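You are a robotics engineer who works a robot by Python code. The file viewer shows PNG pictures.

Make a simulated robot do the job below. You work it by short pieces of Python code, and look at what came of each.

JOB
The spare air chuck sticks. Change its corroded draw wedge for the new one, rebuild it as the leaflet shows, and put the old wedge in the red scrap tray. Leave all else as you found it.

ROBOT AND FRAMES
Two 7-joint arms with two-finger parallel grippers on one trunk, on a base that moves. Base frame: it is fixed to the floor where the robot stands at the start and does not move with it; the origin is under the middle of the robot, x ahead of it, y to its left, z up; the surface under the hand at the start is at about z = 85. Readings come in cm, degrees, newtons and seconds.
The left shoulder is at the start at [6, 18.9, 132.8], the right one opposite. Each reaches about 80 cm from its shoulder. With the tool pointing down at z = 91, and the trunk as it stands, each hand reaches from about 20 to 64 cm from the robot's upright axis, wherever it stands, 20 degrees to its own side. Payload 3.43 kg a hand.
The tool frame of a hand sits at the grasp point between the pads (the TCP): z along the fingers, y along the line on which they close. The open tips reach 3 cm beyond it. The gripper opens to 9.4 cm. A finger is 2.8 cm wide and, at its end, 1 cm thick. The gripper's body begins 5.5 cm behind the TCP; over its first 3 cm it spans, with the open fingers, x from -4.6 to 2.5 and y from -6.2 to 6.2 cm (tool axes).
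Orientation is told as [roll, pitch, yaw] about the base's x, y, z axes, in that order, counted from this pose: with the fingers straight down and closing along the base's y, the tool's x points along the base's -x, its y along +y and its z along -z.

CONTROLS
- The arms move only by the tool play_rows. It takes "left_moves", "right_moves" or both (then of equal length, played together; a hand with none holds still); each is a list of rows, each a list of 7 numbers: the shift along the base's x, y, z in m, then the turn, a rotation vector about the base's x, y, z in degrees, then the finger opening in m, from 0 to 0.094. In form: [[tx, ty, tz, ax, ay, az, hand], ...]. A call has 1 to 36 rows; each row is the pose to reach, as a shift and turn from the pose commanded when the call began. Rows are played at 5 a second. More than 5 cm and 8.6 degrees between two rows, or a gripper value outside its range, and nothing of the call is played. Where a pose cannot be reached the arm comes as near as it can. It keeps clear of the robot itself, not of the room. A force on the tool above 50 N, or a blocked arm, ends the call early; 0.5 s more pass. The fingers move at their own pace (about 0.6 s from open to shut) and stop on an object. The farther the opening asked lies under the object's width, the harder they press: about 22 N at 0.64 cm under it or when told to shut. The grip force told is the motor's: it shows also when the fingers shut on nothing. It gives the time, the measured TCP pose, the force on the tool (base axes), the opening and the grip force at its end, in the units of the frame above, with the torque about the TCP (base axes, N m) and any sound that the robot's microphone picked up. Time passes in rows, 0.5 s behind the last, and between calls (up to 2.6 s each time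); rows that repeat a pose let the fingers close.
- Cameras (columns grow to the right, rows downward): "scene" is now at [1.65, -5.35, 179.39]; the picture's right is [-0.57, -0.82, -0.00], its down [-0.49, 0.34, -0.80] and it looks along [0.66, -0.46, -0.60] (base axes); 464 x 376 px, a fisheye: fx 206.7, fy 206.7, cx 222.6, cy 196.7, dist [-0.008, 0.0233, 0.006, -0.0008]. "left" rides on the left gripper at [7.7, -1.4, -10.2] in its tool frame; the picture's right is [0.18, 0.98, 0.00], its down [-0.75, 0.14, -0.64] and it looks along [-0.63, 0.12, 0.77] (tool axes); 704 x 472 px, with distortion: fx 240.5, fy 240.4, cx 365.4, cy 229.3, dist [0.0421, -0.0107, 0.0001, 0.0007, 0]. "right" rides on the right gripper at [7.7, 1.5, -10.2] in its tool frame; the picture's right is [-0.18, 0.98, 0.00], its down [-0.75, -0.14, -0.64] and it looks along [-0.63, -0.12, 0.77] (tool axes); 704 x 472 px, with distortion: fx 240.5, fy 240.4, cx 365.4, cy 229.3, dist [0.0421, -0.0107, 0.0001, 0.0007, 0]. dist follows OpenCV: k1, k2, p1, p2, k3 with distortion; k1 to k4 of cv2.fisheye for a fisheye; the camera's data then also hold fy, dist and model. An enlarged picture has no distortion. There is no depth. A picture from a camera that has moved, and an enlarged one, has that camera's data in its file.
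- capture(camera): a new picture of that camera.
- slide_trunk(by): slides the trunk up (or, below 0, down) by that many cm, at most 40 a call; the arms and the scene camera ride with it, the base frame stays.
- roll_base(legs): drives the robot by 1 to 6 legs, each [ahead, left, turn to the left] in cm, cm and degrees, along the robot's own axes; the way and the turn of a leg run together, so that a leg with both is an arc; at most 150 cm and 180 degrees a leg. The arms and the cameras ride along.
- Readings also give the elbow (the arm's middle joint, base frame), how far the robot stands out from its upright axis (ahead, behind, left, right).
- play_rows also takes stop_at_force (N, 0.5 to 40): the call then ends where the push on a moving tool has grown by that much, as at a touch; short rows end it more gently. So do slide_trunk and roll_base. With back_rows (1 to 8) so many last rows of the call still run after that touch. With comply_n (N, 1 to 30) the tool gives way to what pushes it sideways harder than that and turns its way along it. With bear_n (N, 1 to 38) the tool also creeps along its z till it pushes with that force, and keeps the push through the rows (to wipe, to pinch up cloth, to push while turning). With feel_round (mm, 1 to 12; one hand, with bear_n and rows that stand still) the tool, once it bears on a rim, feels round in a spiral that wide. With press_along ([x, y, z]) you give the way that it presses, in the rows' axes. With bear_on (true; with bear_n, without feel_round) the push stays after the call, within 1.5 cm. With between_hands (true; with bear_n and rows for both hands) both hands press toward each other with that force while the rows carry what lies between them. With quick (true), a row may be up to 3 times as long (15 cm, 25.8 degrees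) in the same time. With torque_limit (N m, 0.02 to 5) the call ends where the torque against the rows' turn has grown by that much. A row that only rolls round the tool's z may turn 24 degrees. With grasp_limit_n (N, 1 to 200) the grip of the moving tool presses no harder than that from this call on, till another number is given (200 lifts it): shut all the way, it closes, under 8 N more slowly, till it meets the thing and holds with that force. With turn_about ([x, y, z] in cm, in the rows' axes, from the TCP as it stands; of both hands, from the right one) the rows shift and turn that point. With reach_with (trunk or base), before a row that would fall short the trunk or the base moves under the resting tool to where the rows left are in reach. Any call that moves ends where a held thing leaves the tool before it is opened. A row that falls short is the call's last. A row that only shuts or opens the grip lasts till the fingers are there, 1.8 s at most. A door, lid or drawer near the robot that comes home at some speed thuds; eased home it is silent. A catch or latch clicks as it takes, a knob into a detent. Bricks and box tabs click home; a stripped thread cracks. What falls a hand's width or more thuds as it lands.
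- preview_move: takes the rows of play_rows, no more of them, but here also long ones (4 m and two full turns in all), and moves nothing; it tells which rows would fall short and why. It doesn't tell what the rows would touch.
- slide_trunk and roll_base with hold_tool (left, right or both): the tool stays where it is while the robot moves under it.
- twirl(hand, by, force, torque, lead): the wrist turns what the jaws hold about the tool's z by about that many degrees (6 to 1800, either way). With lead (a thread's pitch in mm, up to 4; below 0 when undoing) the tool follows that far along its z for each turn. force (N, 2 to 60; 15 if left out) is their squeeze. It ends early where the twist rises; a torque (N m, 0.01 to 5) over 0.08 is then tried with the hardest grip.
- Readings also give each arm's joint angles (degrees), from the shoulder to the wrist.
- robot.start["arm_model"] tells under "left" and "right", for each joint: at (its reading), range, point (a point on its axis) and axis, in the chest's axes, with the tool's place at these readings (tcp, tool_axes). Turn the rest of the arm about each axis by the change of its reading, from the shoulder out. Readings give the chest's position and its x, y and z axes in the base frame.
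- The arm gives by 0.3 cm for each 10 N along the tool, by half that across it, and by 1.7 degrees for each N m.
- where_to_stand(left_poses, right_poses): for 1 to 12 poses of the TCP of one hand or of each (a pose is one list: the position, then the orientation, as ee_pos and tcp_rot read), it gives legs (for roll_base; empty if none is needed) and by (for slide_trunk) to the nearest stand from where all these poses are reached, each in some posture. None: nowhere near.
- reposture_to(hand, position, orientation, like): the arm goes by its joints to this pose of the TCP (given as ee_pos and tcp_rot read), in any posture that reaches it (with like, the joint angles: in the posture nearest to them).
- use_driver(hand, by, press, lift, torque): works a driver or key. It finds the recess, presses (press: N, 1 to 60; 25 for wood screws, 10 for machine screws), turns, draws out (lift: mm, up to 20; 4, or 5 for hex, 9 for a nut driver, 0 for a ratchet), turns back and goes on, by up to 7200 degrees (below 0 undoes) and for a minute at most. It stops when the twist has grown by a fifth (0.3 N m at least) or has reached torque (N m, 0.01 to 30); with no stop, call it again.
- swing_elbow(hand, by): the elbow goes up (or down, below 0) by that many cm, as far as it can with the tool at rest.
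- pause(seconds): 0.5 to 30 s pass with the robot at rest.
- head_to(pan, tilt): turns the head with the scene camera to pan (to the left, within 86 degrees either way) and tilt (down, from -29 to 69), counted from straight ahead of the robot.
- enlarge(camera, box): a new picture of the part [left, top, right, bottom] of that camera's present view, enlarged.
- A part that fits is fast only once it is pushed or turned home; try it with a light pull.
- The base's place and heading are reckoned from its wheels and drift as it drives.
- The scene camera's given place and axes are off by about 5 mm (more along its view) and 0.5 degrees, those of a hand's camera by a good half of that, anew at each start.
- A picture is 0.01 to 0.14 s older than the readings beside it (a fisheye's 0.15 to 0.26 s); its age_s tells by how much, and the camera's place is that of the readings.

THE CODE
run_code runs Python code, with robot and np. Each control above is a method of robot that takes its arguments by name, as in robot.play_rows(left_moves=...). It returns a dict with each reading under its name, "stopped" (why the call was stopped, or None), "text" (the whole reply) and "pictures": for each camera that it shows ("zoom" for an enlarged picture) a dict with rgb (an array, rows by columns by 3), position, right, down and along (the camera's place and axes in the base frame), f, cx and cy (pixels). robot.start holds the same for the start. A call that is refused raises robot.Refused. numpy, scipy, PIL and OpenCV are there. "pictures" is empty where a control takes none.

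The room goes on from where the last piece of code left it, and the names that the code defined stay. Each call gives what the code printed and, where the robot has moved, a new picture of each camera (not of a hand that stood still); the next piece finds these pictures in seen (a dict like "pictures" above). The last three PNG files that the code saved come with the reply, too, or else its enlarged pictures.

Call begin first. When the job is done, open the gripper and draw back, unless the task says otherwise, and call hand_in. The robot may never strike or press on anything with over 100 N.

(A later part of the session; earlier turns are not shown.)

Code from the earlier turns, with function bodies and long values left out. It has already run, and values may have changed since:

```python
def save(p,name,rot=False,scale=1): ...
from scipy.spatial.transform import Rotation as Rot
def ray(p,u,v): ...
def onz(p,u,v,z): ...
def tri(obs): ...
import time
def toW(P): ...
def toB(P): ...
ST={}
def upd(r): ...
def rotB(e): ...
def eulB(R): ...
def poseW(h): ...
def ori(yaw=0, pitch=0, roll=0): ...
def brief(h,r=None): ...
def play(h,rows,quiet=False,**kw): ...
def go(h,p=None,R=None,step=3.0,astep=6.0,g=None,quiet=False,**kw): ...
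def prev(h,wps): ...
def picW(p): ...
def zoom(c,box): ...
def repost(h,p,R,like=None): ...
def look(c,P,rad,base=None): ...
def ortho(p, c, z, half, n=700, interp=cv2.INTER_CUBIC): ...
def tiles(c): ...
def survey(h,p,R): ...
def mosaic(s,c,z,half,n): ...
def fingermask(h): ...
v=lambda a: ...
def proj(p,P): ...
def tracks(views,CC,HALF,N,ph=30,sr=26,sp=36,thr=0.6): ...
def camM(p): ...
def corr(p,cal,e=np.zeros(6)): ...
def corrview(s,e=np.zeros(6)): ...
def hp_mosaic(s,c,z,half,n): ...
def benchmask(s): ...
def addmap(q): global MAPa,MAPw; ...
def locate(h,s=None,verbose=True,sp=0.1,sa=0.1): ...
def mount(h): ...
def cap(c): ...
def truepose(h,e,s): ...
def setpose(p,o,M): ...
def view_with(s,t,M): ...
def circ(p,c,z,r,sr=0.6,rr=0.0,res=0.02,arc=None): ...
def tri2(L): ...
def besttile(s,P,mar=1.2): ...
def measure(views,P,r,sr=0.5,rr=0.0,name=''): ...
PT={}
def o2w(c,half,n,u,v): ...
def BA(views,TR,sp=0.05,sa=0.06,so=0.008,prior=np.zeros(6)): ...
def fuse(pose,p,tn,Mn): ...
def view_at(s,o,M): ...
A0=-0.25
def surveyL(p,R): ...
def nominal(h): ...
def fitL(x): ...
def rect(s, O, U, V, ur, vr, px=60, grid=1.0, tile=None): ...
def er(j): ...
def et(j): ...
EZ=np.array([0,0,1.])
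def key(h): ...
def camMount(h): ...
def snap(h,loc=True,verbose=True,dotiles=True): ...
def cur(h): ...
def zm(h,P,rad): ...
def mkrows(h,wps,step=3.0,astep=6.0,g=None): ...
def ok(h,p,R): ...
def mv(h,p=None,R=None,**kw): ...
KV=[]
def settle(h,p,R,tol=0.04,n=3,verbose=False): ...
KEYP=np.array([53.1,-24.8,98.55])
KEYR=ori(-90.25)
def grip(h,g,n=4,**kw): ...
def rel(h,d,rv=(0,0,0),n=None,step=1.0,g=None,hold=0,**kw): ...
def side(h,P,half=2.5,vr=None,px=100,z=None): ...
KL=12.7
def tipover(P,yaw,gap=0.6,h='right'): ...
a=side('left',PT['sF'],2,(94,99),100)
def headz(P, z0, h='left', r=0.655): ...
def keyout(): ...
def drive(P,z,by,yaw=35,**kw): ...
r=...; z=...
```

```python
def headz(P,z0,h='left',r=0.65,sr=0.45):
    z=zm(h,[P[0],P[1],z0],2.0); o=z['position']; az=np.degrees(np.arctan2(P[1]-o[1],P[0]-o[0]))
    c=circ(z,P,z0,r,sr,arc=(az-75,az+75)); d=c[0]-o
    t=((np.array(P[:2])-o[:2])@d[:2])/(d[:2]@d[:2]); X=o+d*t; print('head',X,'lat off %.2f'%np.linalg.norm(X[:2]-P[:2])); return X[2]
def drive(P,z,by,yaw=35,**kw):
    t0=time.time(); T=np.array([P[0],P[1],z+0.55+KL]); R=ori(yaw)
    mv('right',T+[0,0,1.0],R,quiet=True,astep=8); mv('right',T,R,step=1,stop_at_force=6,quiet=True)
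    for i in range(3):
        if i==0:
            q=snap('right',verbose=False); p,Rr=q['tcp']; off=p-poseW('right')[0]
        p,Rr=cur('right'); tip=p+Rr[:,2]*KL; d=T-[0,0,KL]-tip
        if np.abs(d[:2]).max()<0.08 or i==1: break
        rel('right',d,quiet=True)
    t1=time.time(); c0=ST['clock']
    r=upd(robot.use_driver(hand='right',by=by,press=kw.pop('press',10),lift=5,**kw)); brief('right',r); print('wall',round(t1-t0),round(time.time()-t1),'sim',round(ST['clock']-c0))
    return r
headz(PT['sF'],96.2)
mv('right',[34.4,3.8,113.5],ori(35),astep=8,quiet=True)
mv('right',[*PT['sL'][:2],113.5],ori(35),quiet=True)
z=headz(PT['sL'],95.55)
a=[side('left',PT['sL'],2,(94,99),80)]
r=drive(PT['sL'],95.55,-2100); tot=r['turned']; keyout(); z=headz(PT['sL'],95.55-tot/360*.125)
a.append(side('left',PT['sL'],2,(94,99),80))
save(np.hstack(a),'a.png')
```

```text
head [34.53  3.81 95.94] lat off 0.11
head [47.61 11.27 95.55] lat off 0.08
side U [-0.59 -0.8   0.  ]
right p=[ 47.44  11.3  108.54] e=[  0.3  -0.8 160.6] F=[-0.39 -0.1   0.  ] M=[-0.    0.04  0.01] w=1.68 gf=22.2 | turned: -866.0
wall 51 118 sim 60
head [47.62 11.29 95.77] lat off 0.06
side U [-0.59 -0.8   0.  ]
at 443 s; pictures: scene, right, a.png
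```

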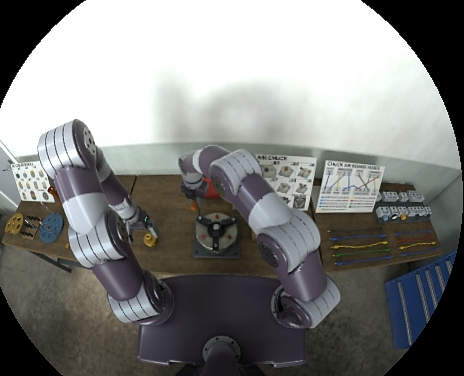

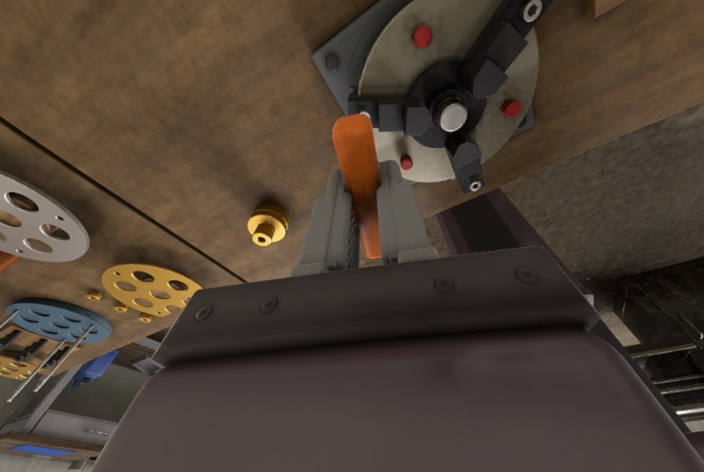

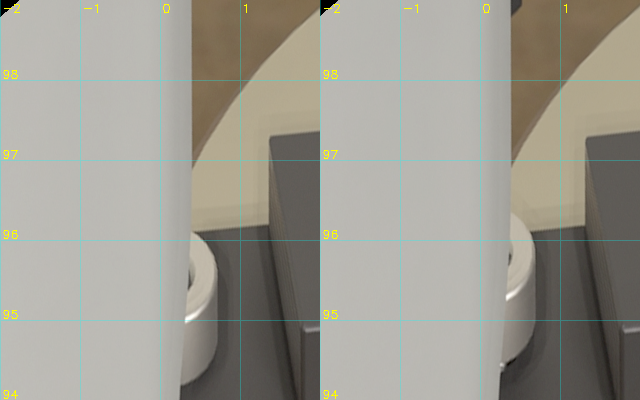

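```python
print(ST['left_joint angles'])
for p,R in [([42,28,106],ori(-80,-40)),([40,28,106],ori(-70,-50)),([44,27,104],ori(-90,-55)),([36,26,106],ori(-50,-45))]:
    print(p,ok('left',p,R))
```

```text
[23.4, 32.2, -2.6, 139.3, 0.9, 10.9, -24.5]
[42, 28, 106] True
[40, 28, 106] True
NOT OK [44, 27, 104] left hand would fall short: row 6 (row 6: joint 6 at its end (1 is at the shoulder); short by 2.7 cm and 18.0 degrees; another posture of the arm reaches the last pose; with reach_with the robot looks for a place from which the rows are in reach)
[44, 27, 104] False
[36, 26, 106] True
at 443 s; pictures: scene
```

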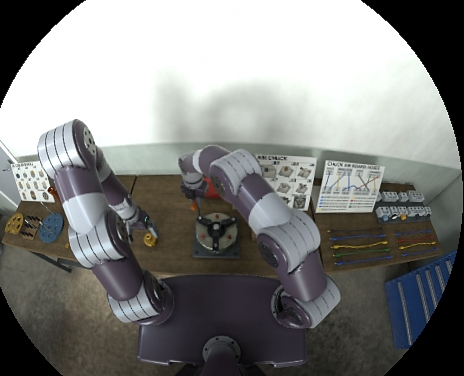

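```python
OBS=([40,28,107],ori(-70,-50))
mv('left',*OBS); print(ST['left_joint angles'])
ql=snap('left')
z=headz(PT['sL'],95.85); headz(PT['sR'],95.55); headz(PT['sF'],96.2)
save(np.hstack([side('left',PT[k],2,(94,99),90) for k in('sL','sR','sF')]),'a.png')
```

```text
left p=[ 39.79  28.   107.01] e=[  0.  -50.  -70.2] F=[ 0.15 -0.17 -0.4 ] M=[ 0.02 -0.01  0.  ] w=9.41 gf=0.0 | left joints allow a turn about the tool's z of: [0.0, -340.0]
[39.6, 47.2, 21.7, 98.7, 61.4, 55.0, -166.0]
locate n 345 e [ 0.1  -0.    0.03 -0.09  0.   -0.09] sd [0. 0. 0. 0. 0. 0.] res 0.005
left true [ 40.04  28.08 107.05] [ -0.04 -50.06 -70.27] read [ 39.92  28.1  107.02]
head [47.66 11.34 95.82] lat off 0.01
head [47.9  -3.8  95.56] lat off 0.32
head [34.39  3.77 96.19] lat off 0.04
side U [-0.9  -0.43  0.  ]
side U [-0.96 -0.29  0.  ]
side U [-1. -0.  0.]
at 447 s; pictures: scene, left, a.png
```

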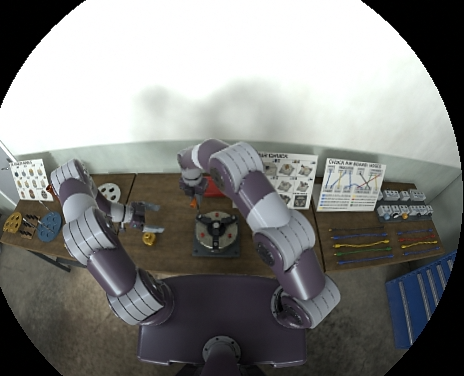

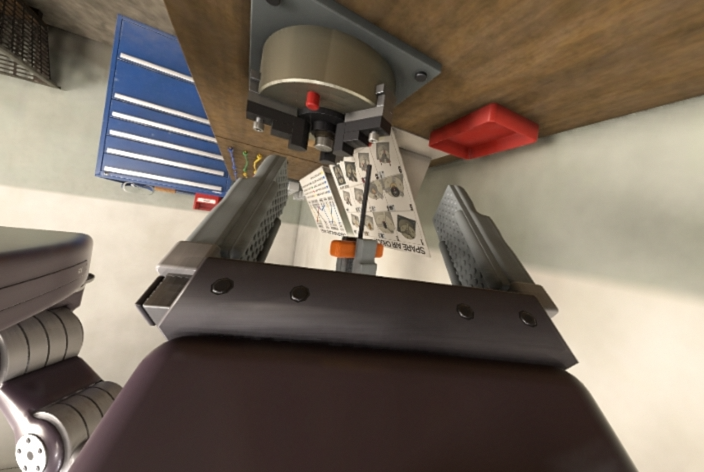

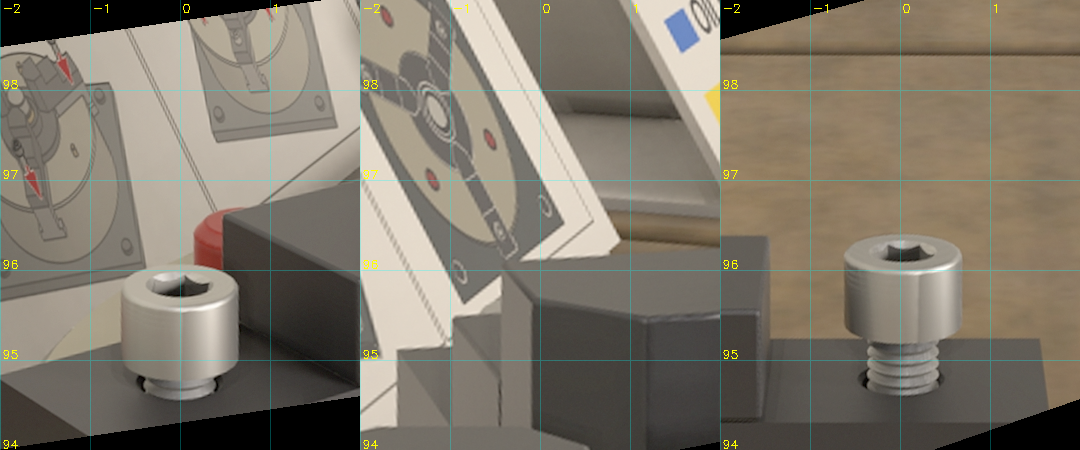

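```python
while tot>-2150:
    r=drive(PT['sL'],z,max(-2250-tot,-2000)); tot+=r['turned']; keyout(); z=headz(PT['sL'],min(96.2,95.55-tot/360*.125)); print('tot',tot)
    if r.get('stopped') or abs(r['turned'])<50: break
save(np.hstack([side('left',PT[k],2,(94,99),90) for k in('sL','sF')]),'a.png')
```

```text
right p=[ 47.3   11.25 108.88] e=[  0.5  -0.8 173.3] F=[ 0.56 -0.58 -0.6 ] M=[-0.01  0.02 -0.01] w=1.68 gf=21.8 | turned: -930.0
wall 68 111 sim 58
head [47.67 11.35 96.11] lat off 0.02
tot -1796.0
right p=[ 47.47  11.22 108.72] e=[ 0.  -0.9 71.3] F=[ 0.97  0.24 -0.3 ] M=[ 0.08 -0.14 -0.01] w=1.68 gf=22.3 STOP=it comes no further out | turned: -453.0 | stopped: it comes no further out
wall 47 71 sim 42
head [47.62 11.32 96.11] lat off 0.04
tot -2249.0
side U [-0.9  -0.43  0.  ]
side U [-1.   -0.01  0.  ]
at 561 s; pictures: scene, right, a.png
```

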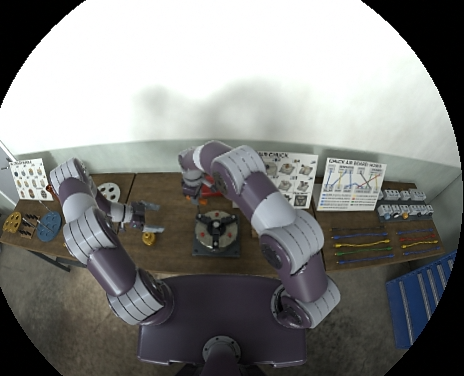

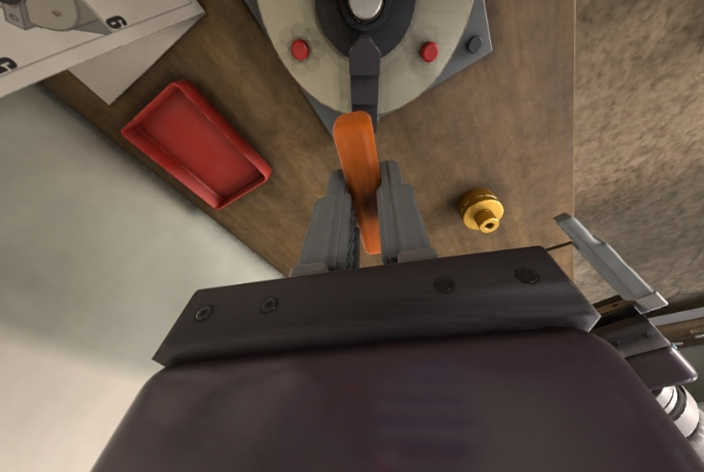

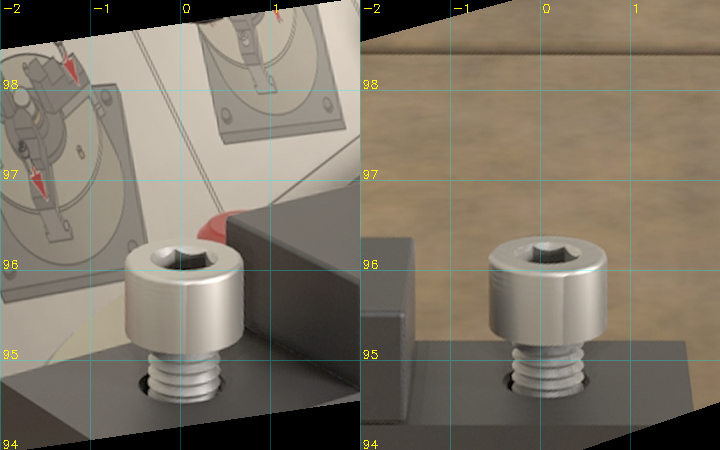

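```python
def keyview(yaws=(25,115),P=(47.66,11.34,112)):
    a=[]
    for y in yaws:
        mv('right',P,ori(y),astep=8,quiet=True); q=snap('right',verbose=False); p,R=q['tcp']; tip=p+R[:,2]*KL
        z=zm('left',tip+[0,0,3],6); d=tip-z['position']; d[2]=0; d/=np.linalg.norm(d); U=np.cross(d,EZ); U-=R[:,2]*(U@R[:,2])
        print('U in tool',U@R); a.append(rect(z,p,U,-R[:,2],(-1.5,1.5),(-13.5,-5),110,0.5))
    return np.hstack(a)
save(keyview(),'a.png')
```

```text
U in tool [ 1.   -0.02  0.  ]
U in tool [0.01 1.   0.  ]
at 565 s; pictures: scene, right, a.png
```

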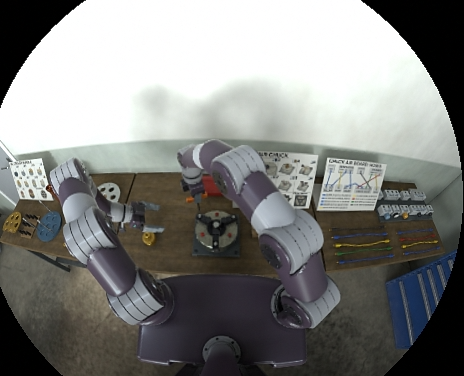

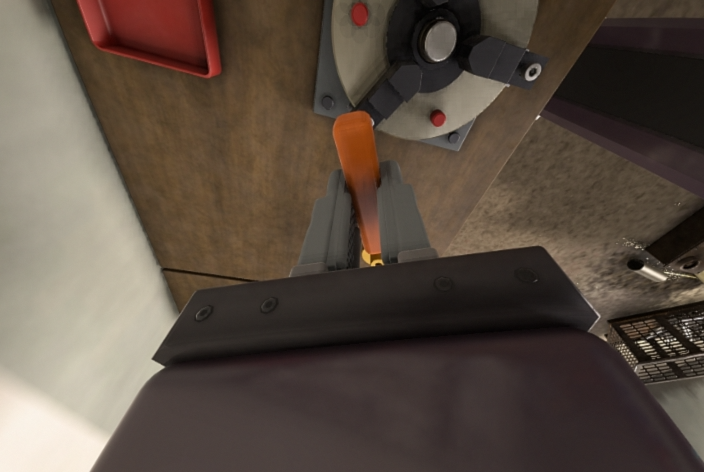

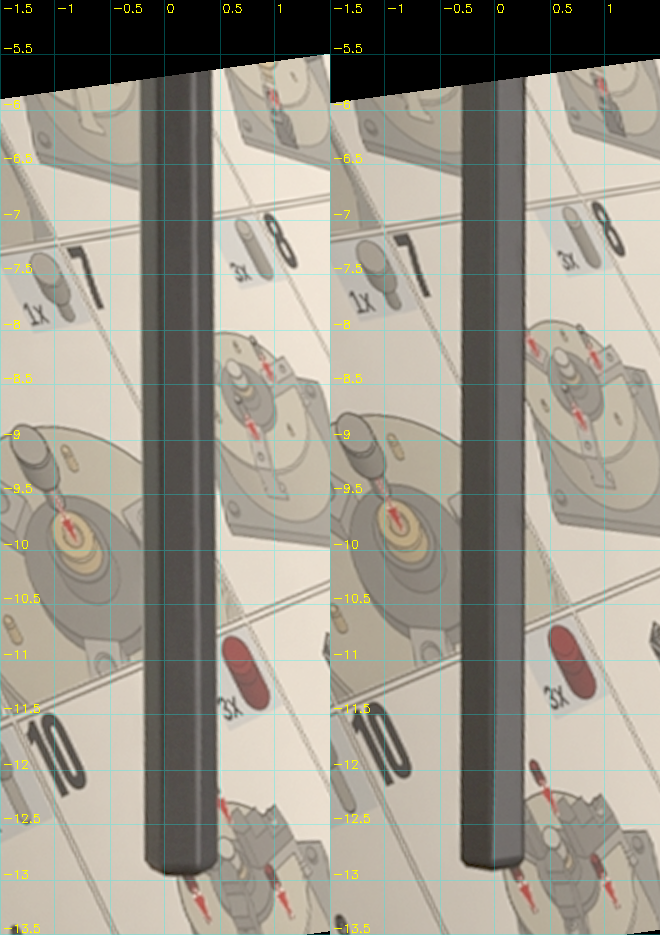

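```python
KT=np.array([0.15,0,12.85])
def drive(P,z,by,yaw=35,**kw):
    t0=time.time(); R=ori(yaw); tipT=np.array([P[0],P[1],z+0.55]); T=tipT-R@KT
    mv('right',T+[0,0,1.0],R,quiet=True,astep=8); mv('right',T,R,step=1,stop_at_force=6,quiet=True)
    q=snap('right',verbose=False); p,Rr=q['tcp']; d=tipT-(p+Rr@KT)
    if np.abs(d[:2]).max()>0.08: rel('right',d,quiet=True)
    t1=time.time(); c0=ST['clock']
    r=upd(robot.use_driver(hand='right',by=by,press=kw.pop('press',10),lift=5,**kw)); brief('right',r); print('wall',round(t1-t0),round(time.time()-t1),'sim',round(ST['clock']-c0))
    return r
mv('right',[47.66,11.34,114],ori(20),astep=8,quiet=True); mv('right',[*PT['sR'][:2],114],ori(20),quiet=True)
tot=0
while tot>-2150:
    r=drive(PT['sR'],min(96.15,95.53-tot/360*.125),max(-2250-tot,-2000),yaw=20); tot+=r['turned']; keyout(); print('tot',tot)
    if r.get('stopped') or abs(r['turned'])<50: break
mv('right',[47,-12,113.5],ori(20),astep=8,quiet=True); q=snap('right')
headz(PT['sR'],96.1,'right')
save(side('right',PT['sR'],2,(94,99),90),'a.png')
```

```text
right p=[ 47.17  -3.77 108.79] e=[ -0.1  -0.7 157.3] F=[-0.41 -0.   -0.2 ] M=[ 0.   -0.06  0.  ] w=1.68 gf=21.5 | turned: -734.0
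wall 50 144 sim 75
tot -734.0
right p=[ 47.18  -3.85 108.77] e=[  0.4  -1.7 155.1] F=[ 0.29 -0.34 -0.6 ] M=[-0.    0.01 -0.03] w=1.68 gf=21.1 | turned: -552.0
wall 69 110 sim 48
tot -1286.0
right p=[ 47.4   -4.17 108.8 ] e=[ -0.3  -1.6 -29. ] F=[0.31 0.8  0.5 ] M=[0.02 0.01 0.03] w=1.68 gf=22.4 STOP=the bit has found no recess | left_mean force: [-0.02, 0.01, 0.0] | right_mean force: [-0.25, -0.01, 3.36] | turned: 0.0 | stopped: the bit has found no recess
wall 54 121 sim 63
tot -1286.0
locate n 256 e [-0.06 -0.03 -0.01  0.02  0.    0.  ] sd [0.01 0.01 0.   0.01 0.01 0.  ] res 0.004
right true [ 47.02 -12.14 113.58] [ 0.34  0.1  19.97] read [ 47.08 -12.14 113.61]
head [47.58 -3.89 95.97] lat off 0.01
side U [ 0.78 -0.63  0.  ]
at 776 s; pictures: scene, right, a.png
```

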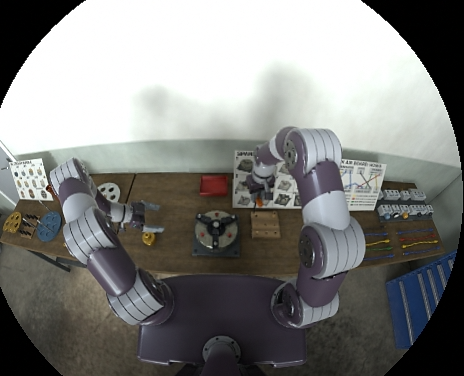

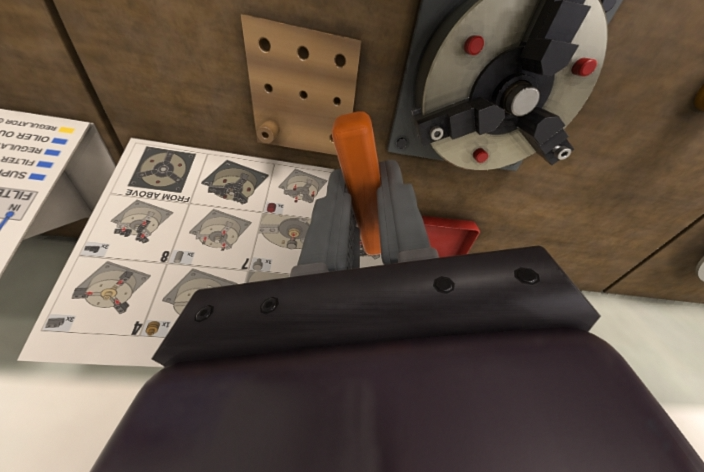

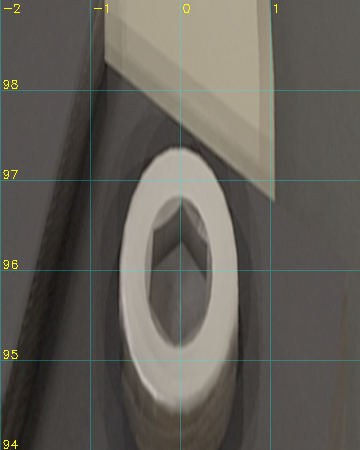

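```python
mv('right',[47.66,11.34,114],ori(25),astep=8,quiet=True)
save(keyview(),'a.png')
```

```text
U in tool [ 1.   -0.01 -0.  ]
U in tool [0.02 1.   0.  ]
at 781 s; pictures: scene, right, a.png
```

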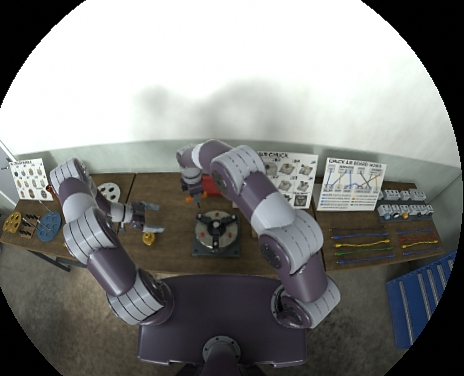

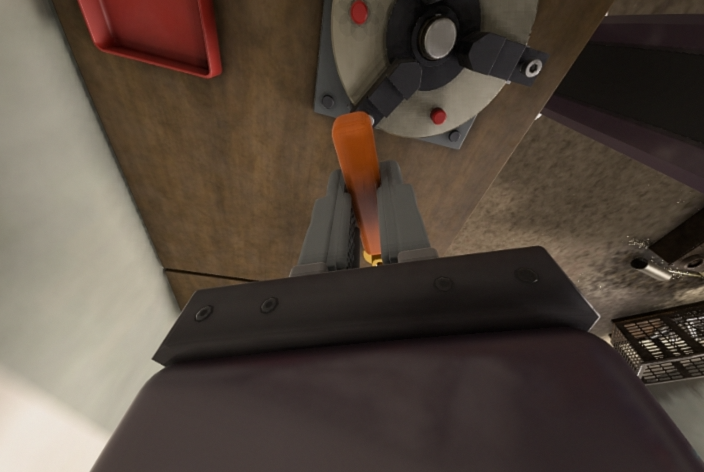

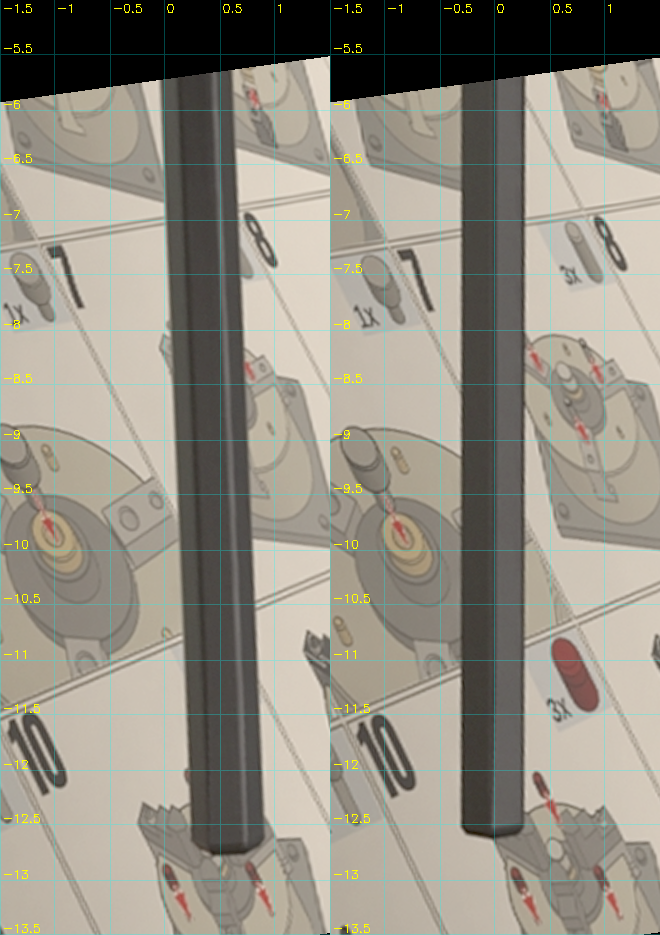

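```python
def keyhome(kt,tilt):
    R=KEYR@Rot.from_euler('y',-tilt,degrees=True).as_matrix(); tipT=np.array([53.095,-24.8,90.6]); T=tipT-R@np.array(kt)
    p=cur('right')[0]; mv('right',[p[0],p[1],max(p[2],114)],None,quiet=True)
    mv('right',[T[0],T[1],114],R,astep=8,quiet=True); mv('right',T,R,quiet=True,step=2)
    for i in range(3):
        q=snap('right',verbose=False); p,Rr=q['tcp']; d=tipT-(p+Rr@np.array(kt)); print('tip off',d)
        if np.abs(d[:2]).max()<0.06: break
        rel('right',d,quiet=True)
    r=rel('right',[0,0,-2],step=.4,stop_at_force=4)
    if r.get('stopped'): return False
    r=rel('right',[0,0,-3.2],step=.4,stop_at_force=4); p,Rr=cur('right'); print('tip',p+Rr@np.array(kt))
    return True
okk=keyhome([0.58,0,12.65],2.4)
save(zm('right',[53.1,-24.8,92],6),'a.png',True)
```

```text
NOT OK [np.float64(53.09478286330904), np.float64(-24.849763748063438), 114] right hand would fall short: row 4, 5, 6, 7, 8 (row 4: joint 7 at its end (1 is at the shoulder); short by 0.6 cm and 3.0 degrees; another posture of the arm reaches the last pose; with reach_with the robot looks for a place from which the rows are in reach)
Traceback (most recent call last):
  File "code44", line 14, in <module>
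    okk=keyhome([0.58,0,12.65],2.4)
  File "code44", line 5, in keyhome
    mv('right',[T[0],T[1],114],R,astep=8,quiet=True); mv('right',T,R,quiet=True,step=2)
    ~~^^^^^^^^^^^^^^^^^^^^^^^^^^^^^^^^^^^^^^^^^^^^^^
  File "code28", line 37, in mv
    if not ok(h,p,R): raise RuntimeError('unreachable')
                      ^^^^^^^^^^^^^^^^^^^^^^^^^^^^^^^^^
RuntimeError: unreachable
at 782 s; pictures: scene, right
```

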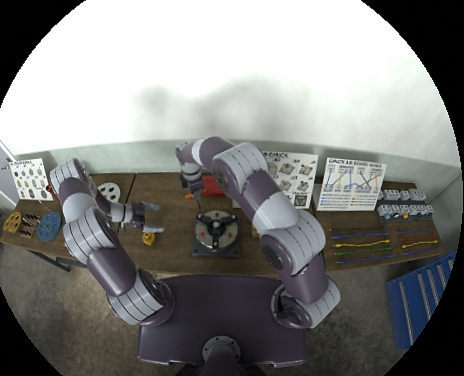

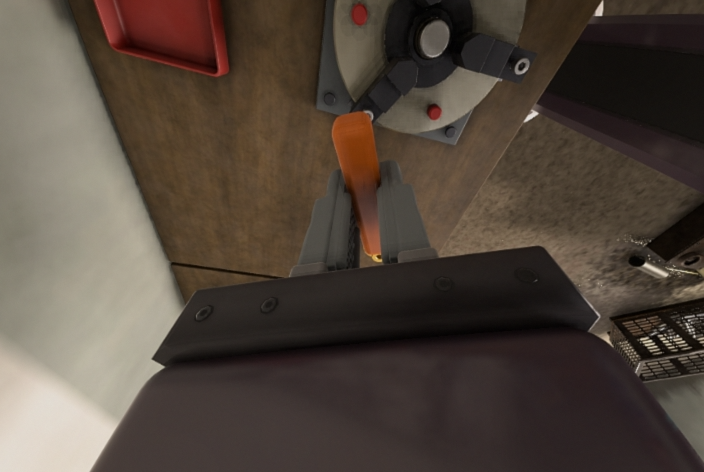

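```python
mv('right',[49,-5,114],ori(0),astep=8,quiet=True)
okk=keyhome([0.58,0,12.65],2.4)
save(zm('right',[53.1,-24.8,92],6),'a.png',True)
```

```text
tip off [0.02 0.12 0.2 ]
tip off [ 0.07 -0.11 -0.04]
tip off [0.02 0.01 0.02]
right p=[ 53.11 -24.92 101.2 ] e=[  0.1  -2.1 -90.3] F=[ 0.32 -0.85 -1.  ] M=[-0.01 -0.03  0.  ] w=1.68 gf=21.7 | right joints allow a turn about the tool's z of: [80.0, -260.0]
right p=[ 53.16 -24.88  98.41] e=[  0.2  -2.1 -90.4] F=[-0.05  0.19  0.  ] M=[-0.03 -0.05  0.  ] w=1.68 gf=22.3 STOP=stopped in row 8 (right hand): the force on the tool changed by as much as was asked; the commanded pose now lies on the row's line, as far along as the tool got | right joints allow a turn about the tool's z of: [80.0, -260.0] | stopped in row 8 (right hand): the force on the tool changed by as much as was asked; the commanded pose now lies on the row's line, as far along as the tool got
tip [ 53.21 -24.76  85.75]
at 796 s; pictures: scene, right, a.png
```

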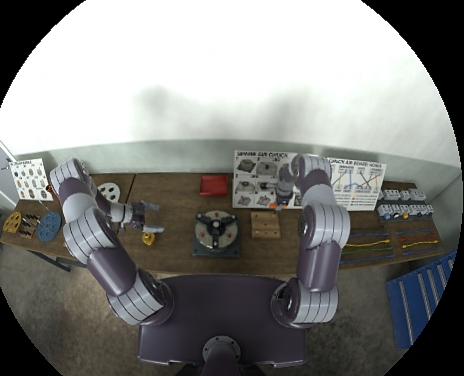

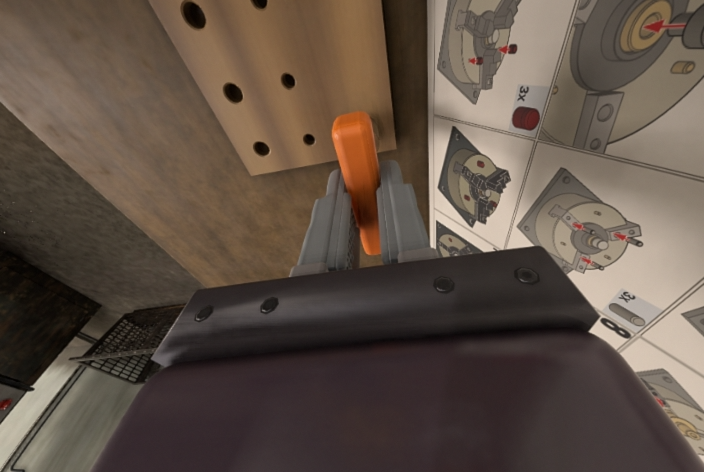

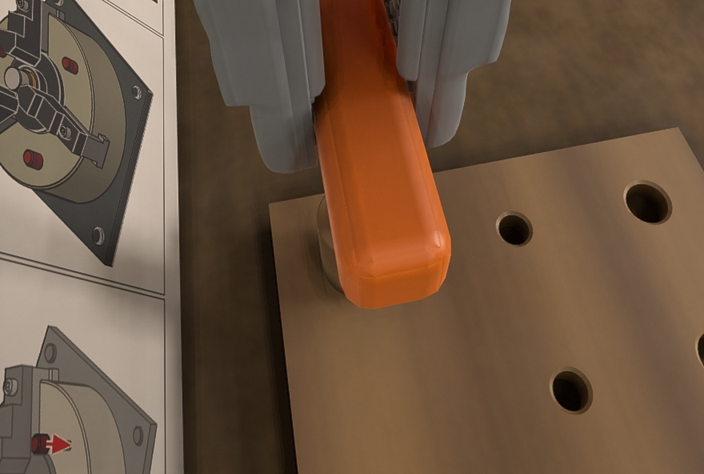

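```python
grip('right',0.04,4)
mv('right',KEYP,KEYR,quiet=True); q=snap('right')
def handleview(q):
    return rect(zm('right',[53.1,-24.8,97],5.5),[53.1,-24.8,97.5],[0,-1,0],[1,0,0],(-6,6),(-2,2),80)
save(np.vstack([handleview(q),rect(KV[1],[53.1,-24.8,97.5],[0,-1,0],[1,0,0],(-6,6),(-2,2),80)]),'a.png')
```

```text
right p=[ 52.92 -24.91  98.44] e=[  0.1  -2.1 -90.3] F=[ 0.19  0.46 -0.1 ] M=[-0.03  0.01 -0.01] w=4.01 gf=0.2 | left_mean force: [0.15, 0.06, 0.0] | right_mean force: [0.21, -0.01, -0.13] | right joints allow a turn about the tool's z of: [80.0, -260.0]
locate n 55 e [-0.05  0.02 -0.03 -0.06 -0.06  0.02] sd [0.01 0.02 0.02 0.03 0.03 0.02] res 0.007
right true [ 53.21 -24.76  98.56] [  0.46  -0.34 -90.36] read [ 53.2  -24.82  98.68]
at 798 s; pictures: scene, right, a.png
```

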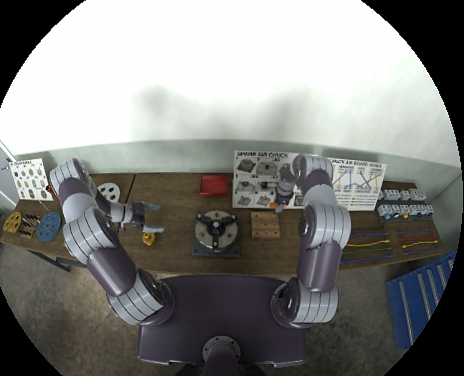

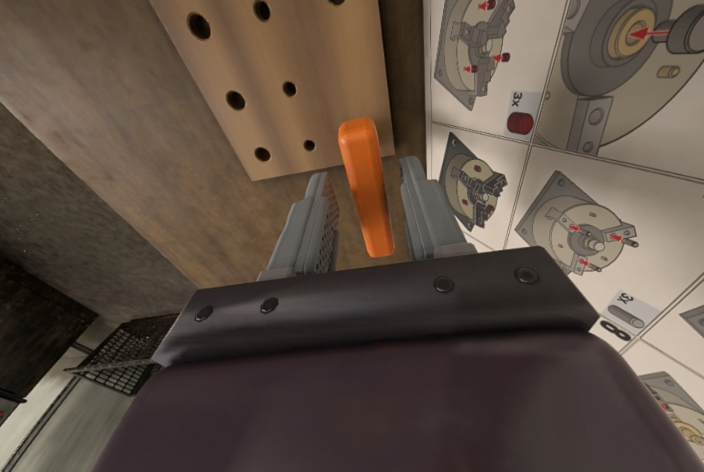

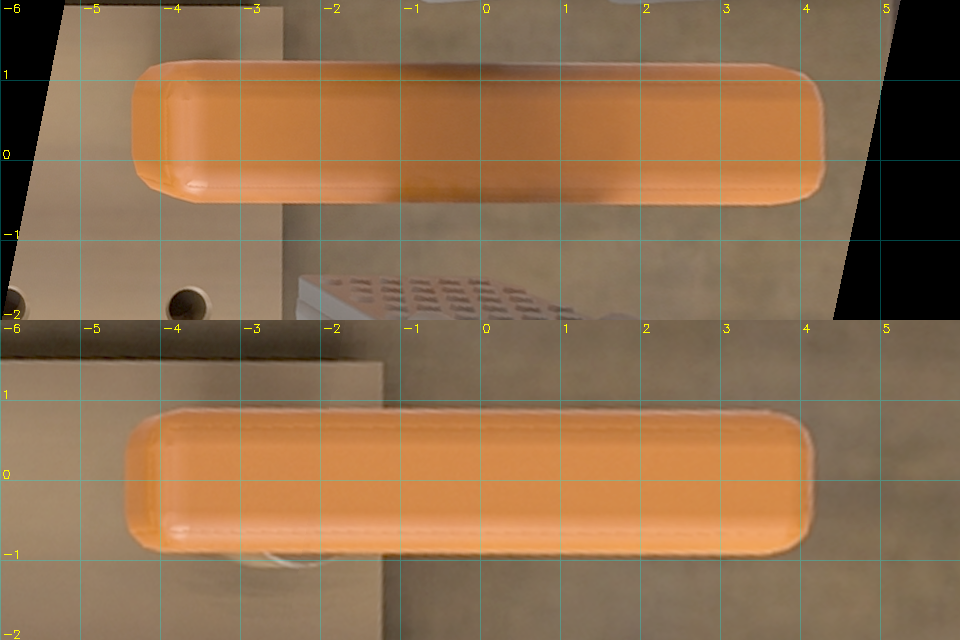

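```python
def keytake(dy=0):
    mv('right',KEYP+[0,dy,0],KEYR,quiet=True)
    grip('right',0.0,5)
    rel('right',[0,0,1.5],step=0.5,stop_at_force=10,quiet=True); rel('right',[0,0,5],step=1,stop_at_force=10,quiet=True)
    mv('right',[52,-23,114],KEYR,quiet=True); mv('right',[49,-5,114],ori(0),astep=8,quiet=True)
keytake(-0.08)
mv('right',[47.66,11.34,114],ori(25),astep=8,quiet=True)
save(keyview(),'a.png')
```

```text
right p=[ 53.15 -24.89  98.49] e=[ -0.5   0.2 -90. ] F=[ 0.39  0.1  -0.2 ] M=[ 0.03 -0.   -0.01] w=1.72 gf=21.5 | left_mean force: [0.12, -0.15, 0.15] | right_mean force: [0.1, 0.17, 0.13] | right joints allow a turn about the tool's z of: [90.0, -250.0]
U in tool [ 1.   -0.02 -0.  ]
U in tool [ 0.01  1.   -0.  ]
at 813 s; pictures: scene, right, a.png
```

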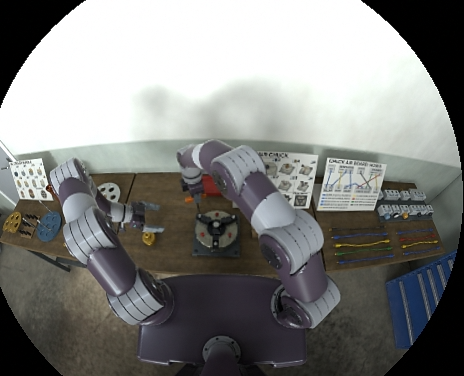

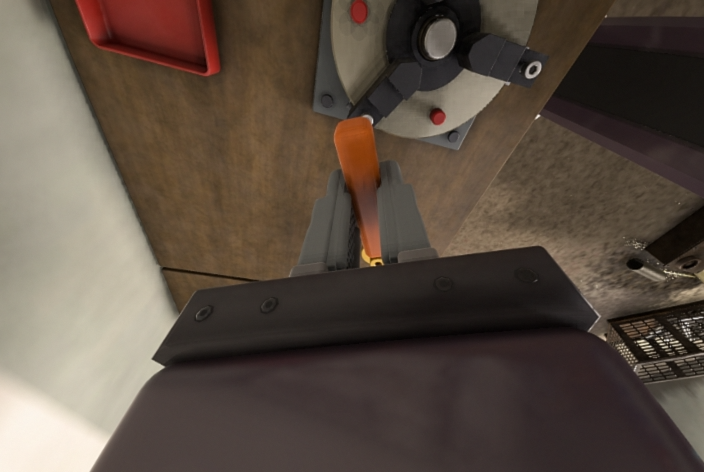

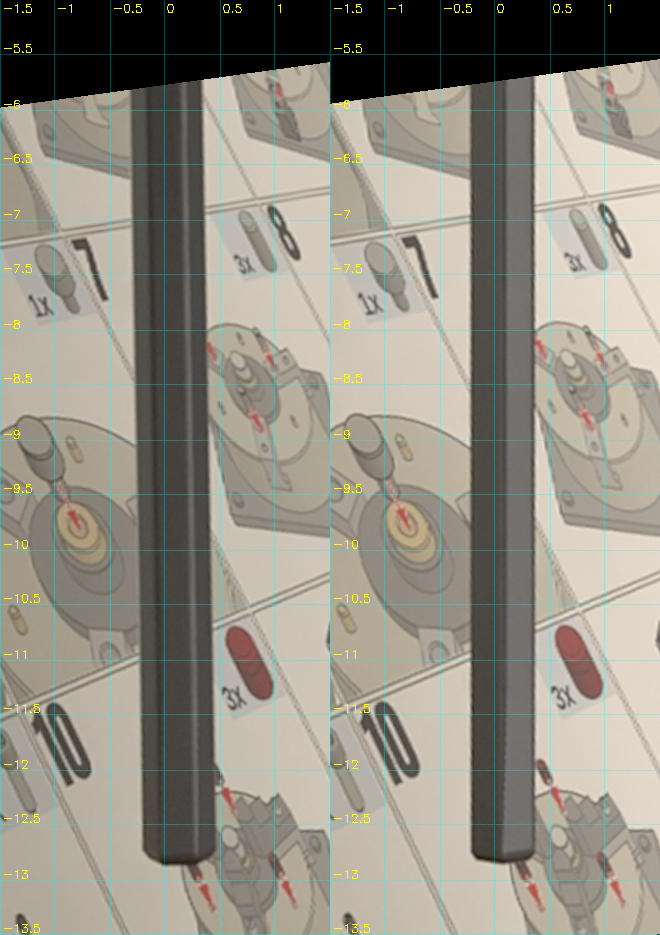

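```python
KT=np.array([0.13,0.08,12.77])
mv('right',[47.66,11.34,114],ori(20),astep=8,quiet=True); mv('right',[*PT['sR'][:2],114],ori(20),quiet=True)
while tot>-2100:
    r=drive(PT['sR'],min(96.15,95.53-tot/360*.125),max(-2200-tot,-2000),yaw=20); tot+=r['turned']; keyout(); print('tot',tot)
    if r.get('stopped') or abs(r['turned'])<50: break
mv('right',[47,-14,113.5],ori(20),astep=8,quiet=True); q=snap('right')
headz(PT['sR'],96.1,'right')
mv('right',[47.66,11.34,114],ori(25),astep=8,quiet=True)
save(keyview((25,)),'a.png')
```

```text
right p=[ 47.37  -3.99 109.09] e=[ -0.1   0.  149.1] F=[ 0.12 -0.48 -1.2 ] M=[ 0.01  0.01 -0.02] w=1.72 gf=21.6 STOP=it comes no further out | turned: -726.0 | stopped: it comes no further out
wall 49 107 sim 55
tot -2012.0
locate n 240 e [ 0.01  0.01 -0.05  0.09 -0.04  0.04] sd [0.01 0.01 0.   0.01 0.01 0.  ] res 0.003
right true [ 47.08 -14.2  113.36] [-0.03 -0.1  20.31] read [ 47.01 -14.15 113.38]
head [47.58 -3.89 96.01] lat off 0.02
U in tool [ 1.   -0.02 -0.  ]
at 884 s; pictures: scene, right, a.png
```

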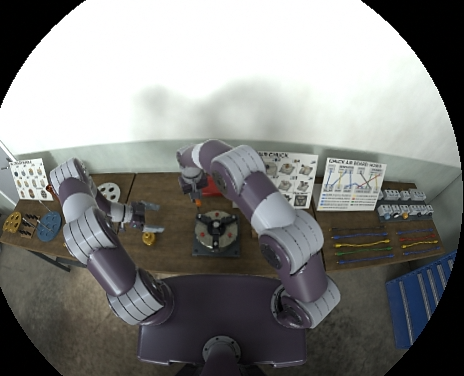

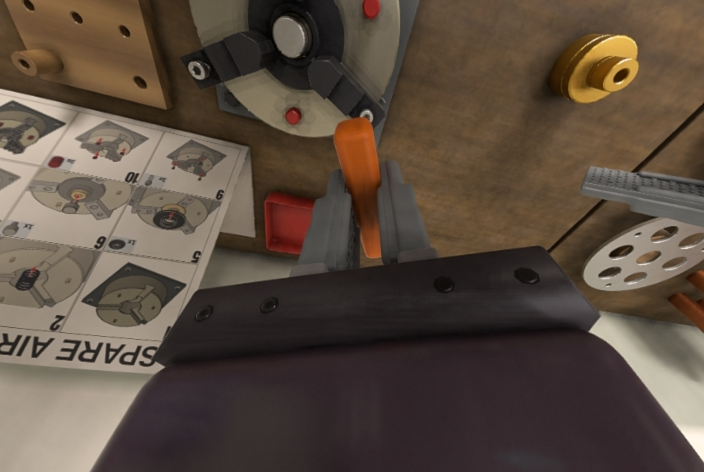

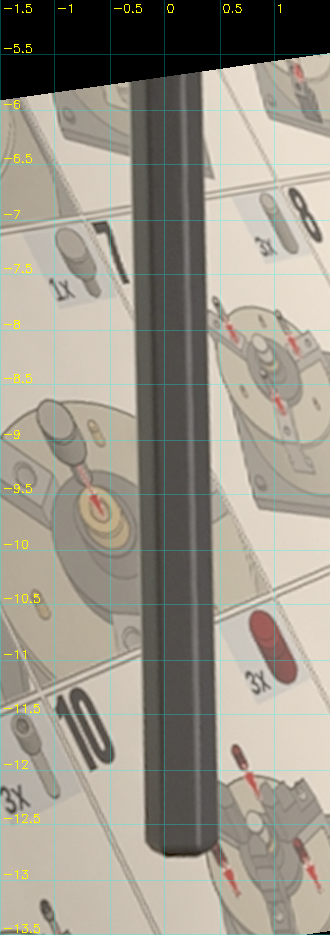

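```python
mv('right',[49,-5,114],ori(0),astep=8,quiet=True)
okk=keyhome([0.15,0.03,12.7],1.1)
if okk:
    grip('right',0.04,4,quiet=True); rel('right',[0,0,8],step=2)
    mv('right',[44,-10,108],ori(0),astep=8,quiet=True)
save(zm('right',[53.1,-24.8,93],7),'a.png',True)
```

```text
tip off [-0.06 -0.24 -0.22]
tip off [-0.03 -0.05 -0.06]
right p=[ 53.01 -24.69 101.26] e=[  0.   -1.  -90.4] F=[ 1.09 -0.24  0.3 ] M=[-0.02 -0.03 -0.04] w=1.72 gf=21.7 | right joints allow a turn about the tool's z of: [80.0, -250.0]
right p=[ 53.15 -24.72  98.44] e=[  0.   -0.9 -90.4] F=[-0.34  0.53 -0.9 ] M=[ 0.02 -0.03  0.02] w=1.72 gf=21.3 STOP=stopped in row 8 (right hand): the force on the tool changed by as much as was asked; the commanded pose now lies on the row's line, as far along as the tool got | right joints allow a turn about the tool's z of: [80.0, -250.0] | stopped in row 8 (right hand): the force on the tool changed by as much as was asked; the commanded pose now lies on the row's line, as far along as the tool got
tip [ 53.18 -24.77  85.74]
right p=[ 53.25 -24.81 106.41] e=[  0.1  -1.  -90.4] F=[ 0.46 -0.19  0.9 ] M=[-0.03  0.01  0.  ] w=4.02 gf=0.0 | right joints allow a turn about the tool's z of: [80.0, -250.0]
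at 901 s; pictures: scene, right, a.png
```

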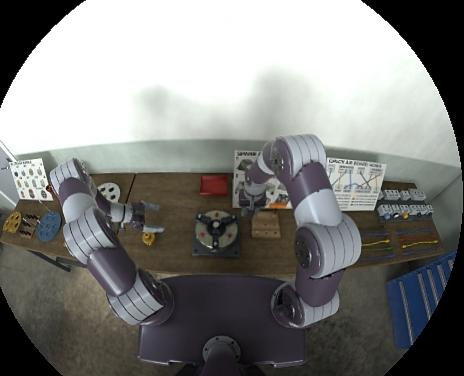

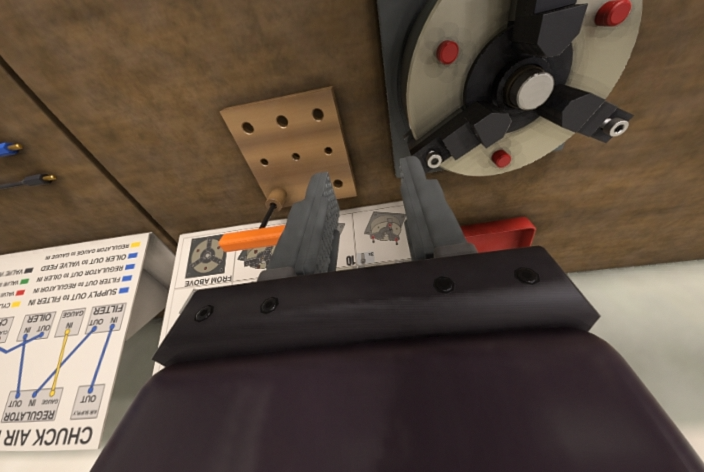

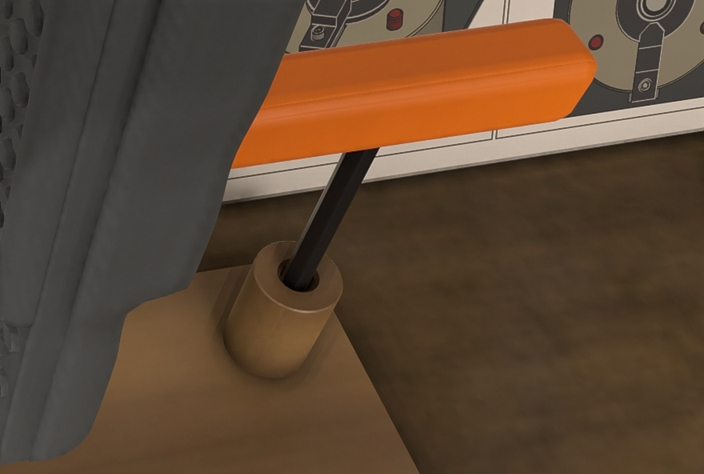

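```python
def align(h,P,R,G,tol=0.05,n=3,ztol=0.1,rot=False):
    # bring the tool point G to P by sight
    for i in range(n):
        q=snap(h,verbose=False); p,Rr=q['tcp']; d=np.array(P)-(p+Rr@np.array(G)); a=Rot.from_matrix(R@Rr.T).as_rotvec(degrees=True); print('  off',d,a)
        if (np.abs(d[:2]).max()<tol and abs(d[2])<ztol and (not rot or np.abs(a).max()<.35)) or i==n-1: return q
        if rot and np.abs(a).max()>=.35: go(h,np.array(P)-R@np.array(G),R,quiet=True)
        else: rel(h,d,quiet=True)
def over(h,P,R,G,dz,g=None,**kw): return mv(h,np.array(P)-R@np.array(G)+[0,0,dz],R,g=g,quiet=True,astep=8,**kw)
GS=np.array([-0.3,0,2.68])
PF=np.array([34.39,3.77,96.17-0.4]); RF=ori(A0,-10)
over('right',PF,RF,GS,5,g=0.026); over('right',PF,RF,GS,1.2)
q=align('right',PF+[0,0,1.2],RF,GS,tol=0.1)
rel('right',[0,0,-1.2],step=.4,stop_at_force=4)
q=align('right',PF,RF,GS,tol=0.07,n=2)
save(np.hstack([side('left',PF,2.5,(94,99),90),side('right',PF,2.5,(94,99),90)]),'a.png')
```

```text
off [ 0.21 -0.06  0.11] [-0.16 -0.27 -0.06]
  off [ 0.04  0.03 -0.06] [-0.23 -0.22 -0.16]
right p=[33.59  3.74 98.22] e=[ 0.2 -9.6 -0.2] F=[0.7  0.07 0.3 ] M=[0.03 0.03 0.  ] w=2.63 gf=0.0 | right joints allow a turn about the tool's z of: [110.0, -350.0]
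  off [0.03 0.05 0.05] [-0.16 -0.27 -0.14]
side U [-1.   -0.01  0.  ]
side U [-0.12 -0.99  0.  ]
at 905 s; pictures: scene, right, a.png
```

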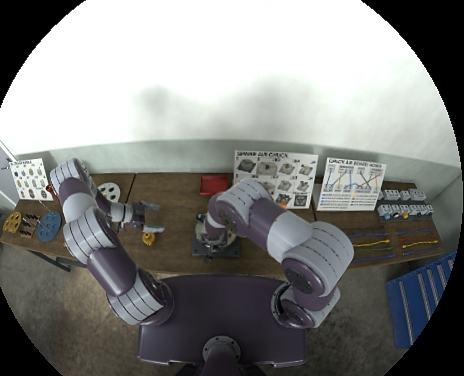

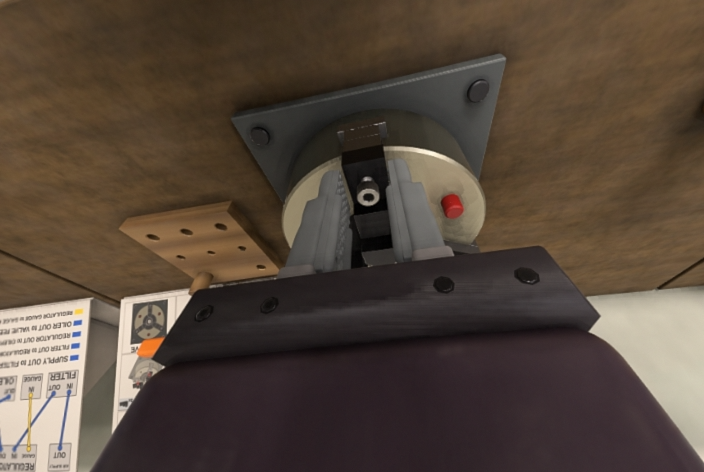

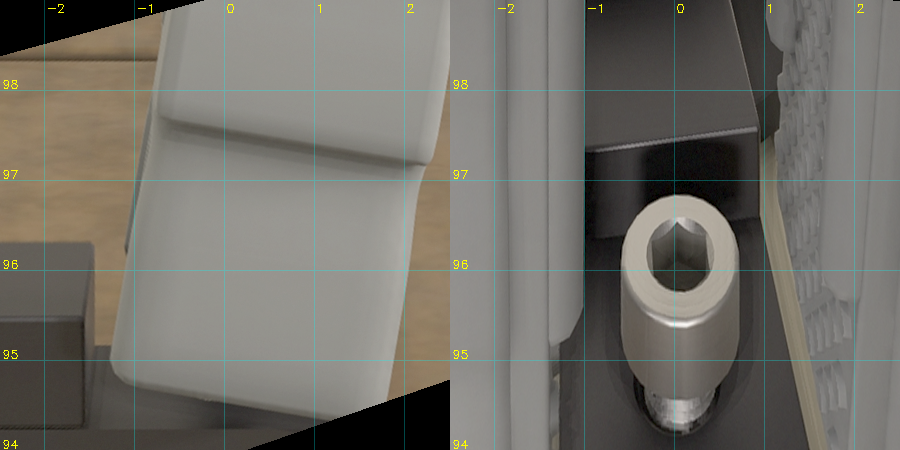

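```python
grip('right',0.0,5)
q=snap('right'); p,R=q['tcp']; GF=R.T@(PF-p); print('G',GF)
r=rel('right',[0,0,0.8],step=.2,stop_at_force=5)
if not r.get('stopped'): r=rel('right',[0,0,2.6],step=.5,stop_at_force=5)
q=snap('right'); p,R=q['tcp']; print('head now',p+R@GF)
save(np.hstack([side('left',PF,2.5,(94,101),90),side('right',PF,2.5,(94,101),90)]),'a.png')
```

```text
right p=[33.62  3.79 98.34] e=[ 0.1 -9.7 -0.6] F=[0.58 0.15 1.6 ] M=[-0.   -0.03  0.  ] w=1.17 gf=22.1 | left_mean force: [0.21, 0.04, 0.03] | right_mean force: [-0.05, 0.08, 1.66] | right joints allow a turn about the tool's z of: [110.0, -350.0]
locate n 329 e [ 0.01 -0.    0.01 -0.02 -0.07  0.02] sd [0. 0. 0. 0. 0. 0.] res 0.005
right true [33.68  3.76 98.35] [ 0.14 -9.76 -0.62] read [33.62  3.79 98.34]
G [-0.26  0.01  2.66]
right p=[33.64  3.75 99.19] e=[ 0.1 -9.7 -0.6] F=[ 0.22 -0.87 -1.6 ] M=[0.02 0.   0.03] w=1.17 gf=22.6 | right joints allow a turn about the tool's z of: [110.0, -350.0]
right p=[ 33.76   3.88 101.71] e=[ 0.2 -9.7 -0.6] F=[ 0.24 -0.15 -0.6 ] M=[-0.    0.04  0.04] w=1.17 gf=22.2 | right joints allow a turn about the tool's z of: [110.0, -330.0]
locate n 378 e [-0.06 -0.03  0.06  0.01 -0.1  -0.03] sd [0. 0. 0. 0. 0. 0.] res 0.005
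right true [ 33.63   3.85 101.76] [ 0.2  -9.77 -0.64] read [ 33.76   3.88 101.71]
head now [34.34  3.87 99.18]
side U [-1. -0.  0.]
side U [-0.14 -0.99  0.  ]
at 909 s; pictures: scene, right, a.png
```

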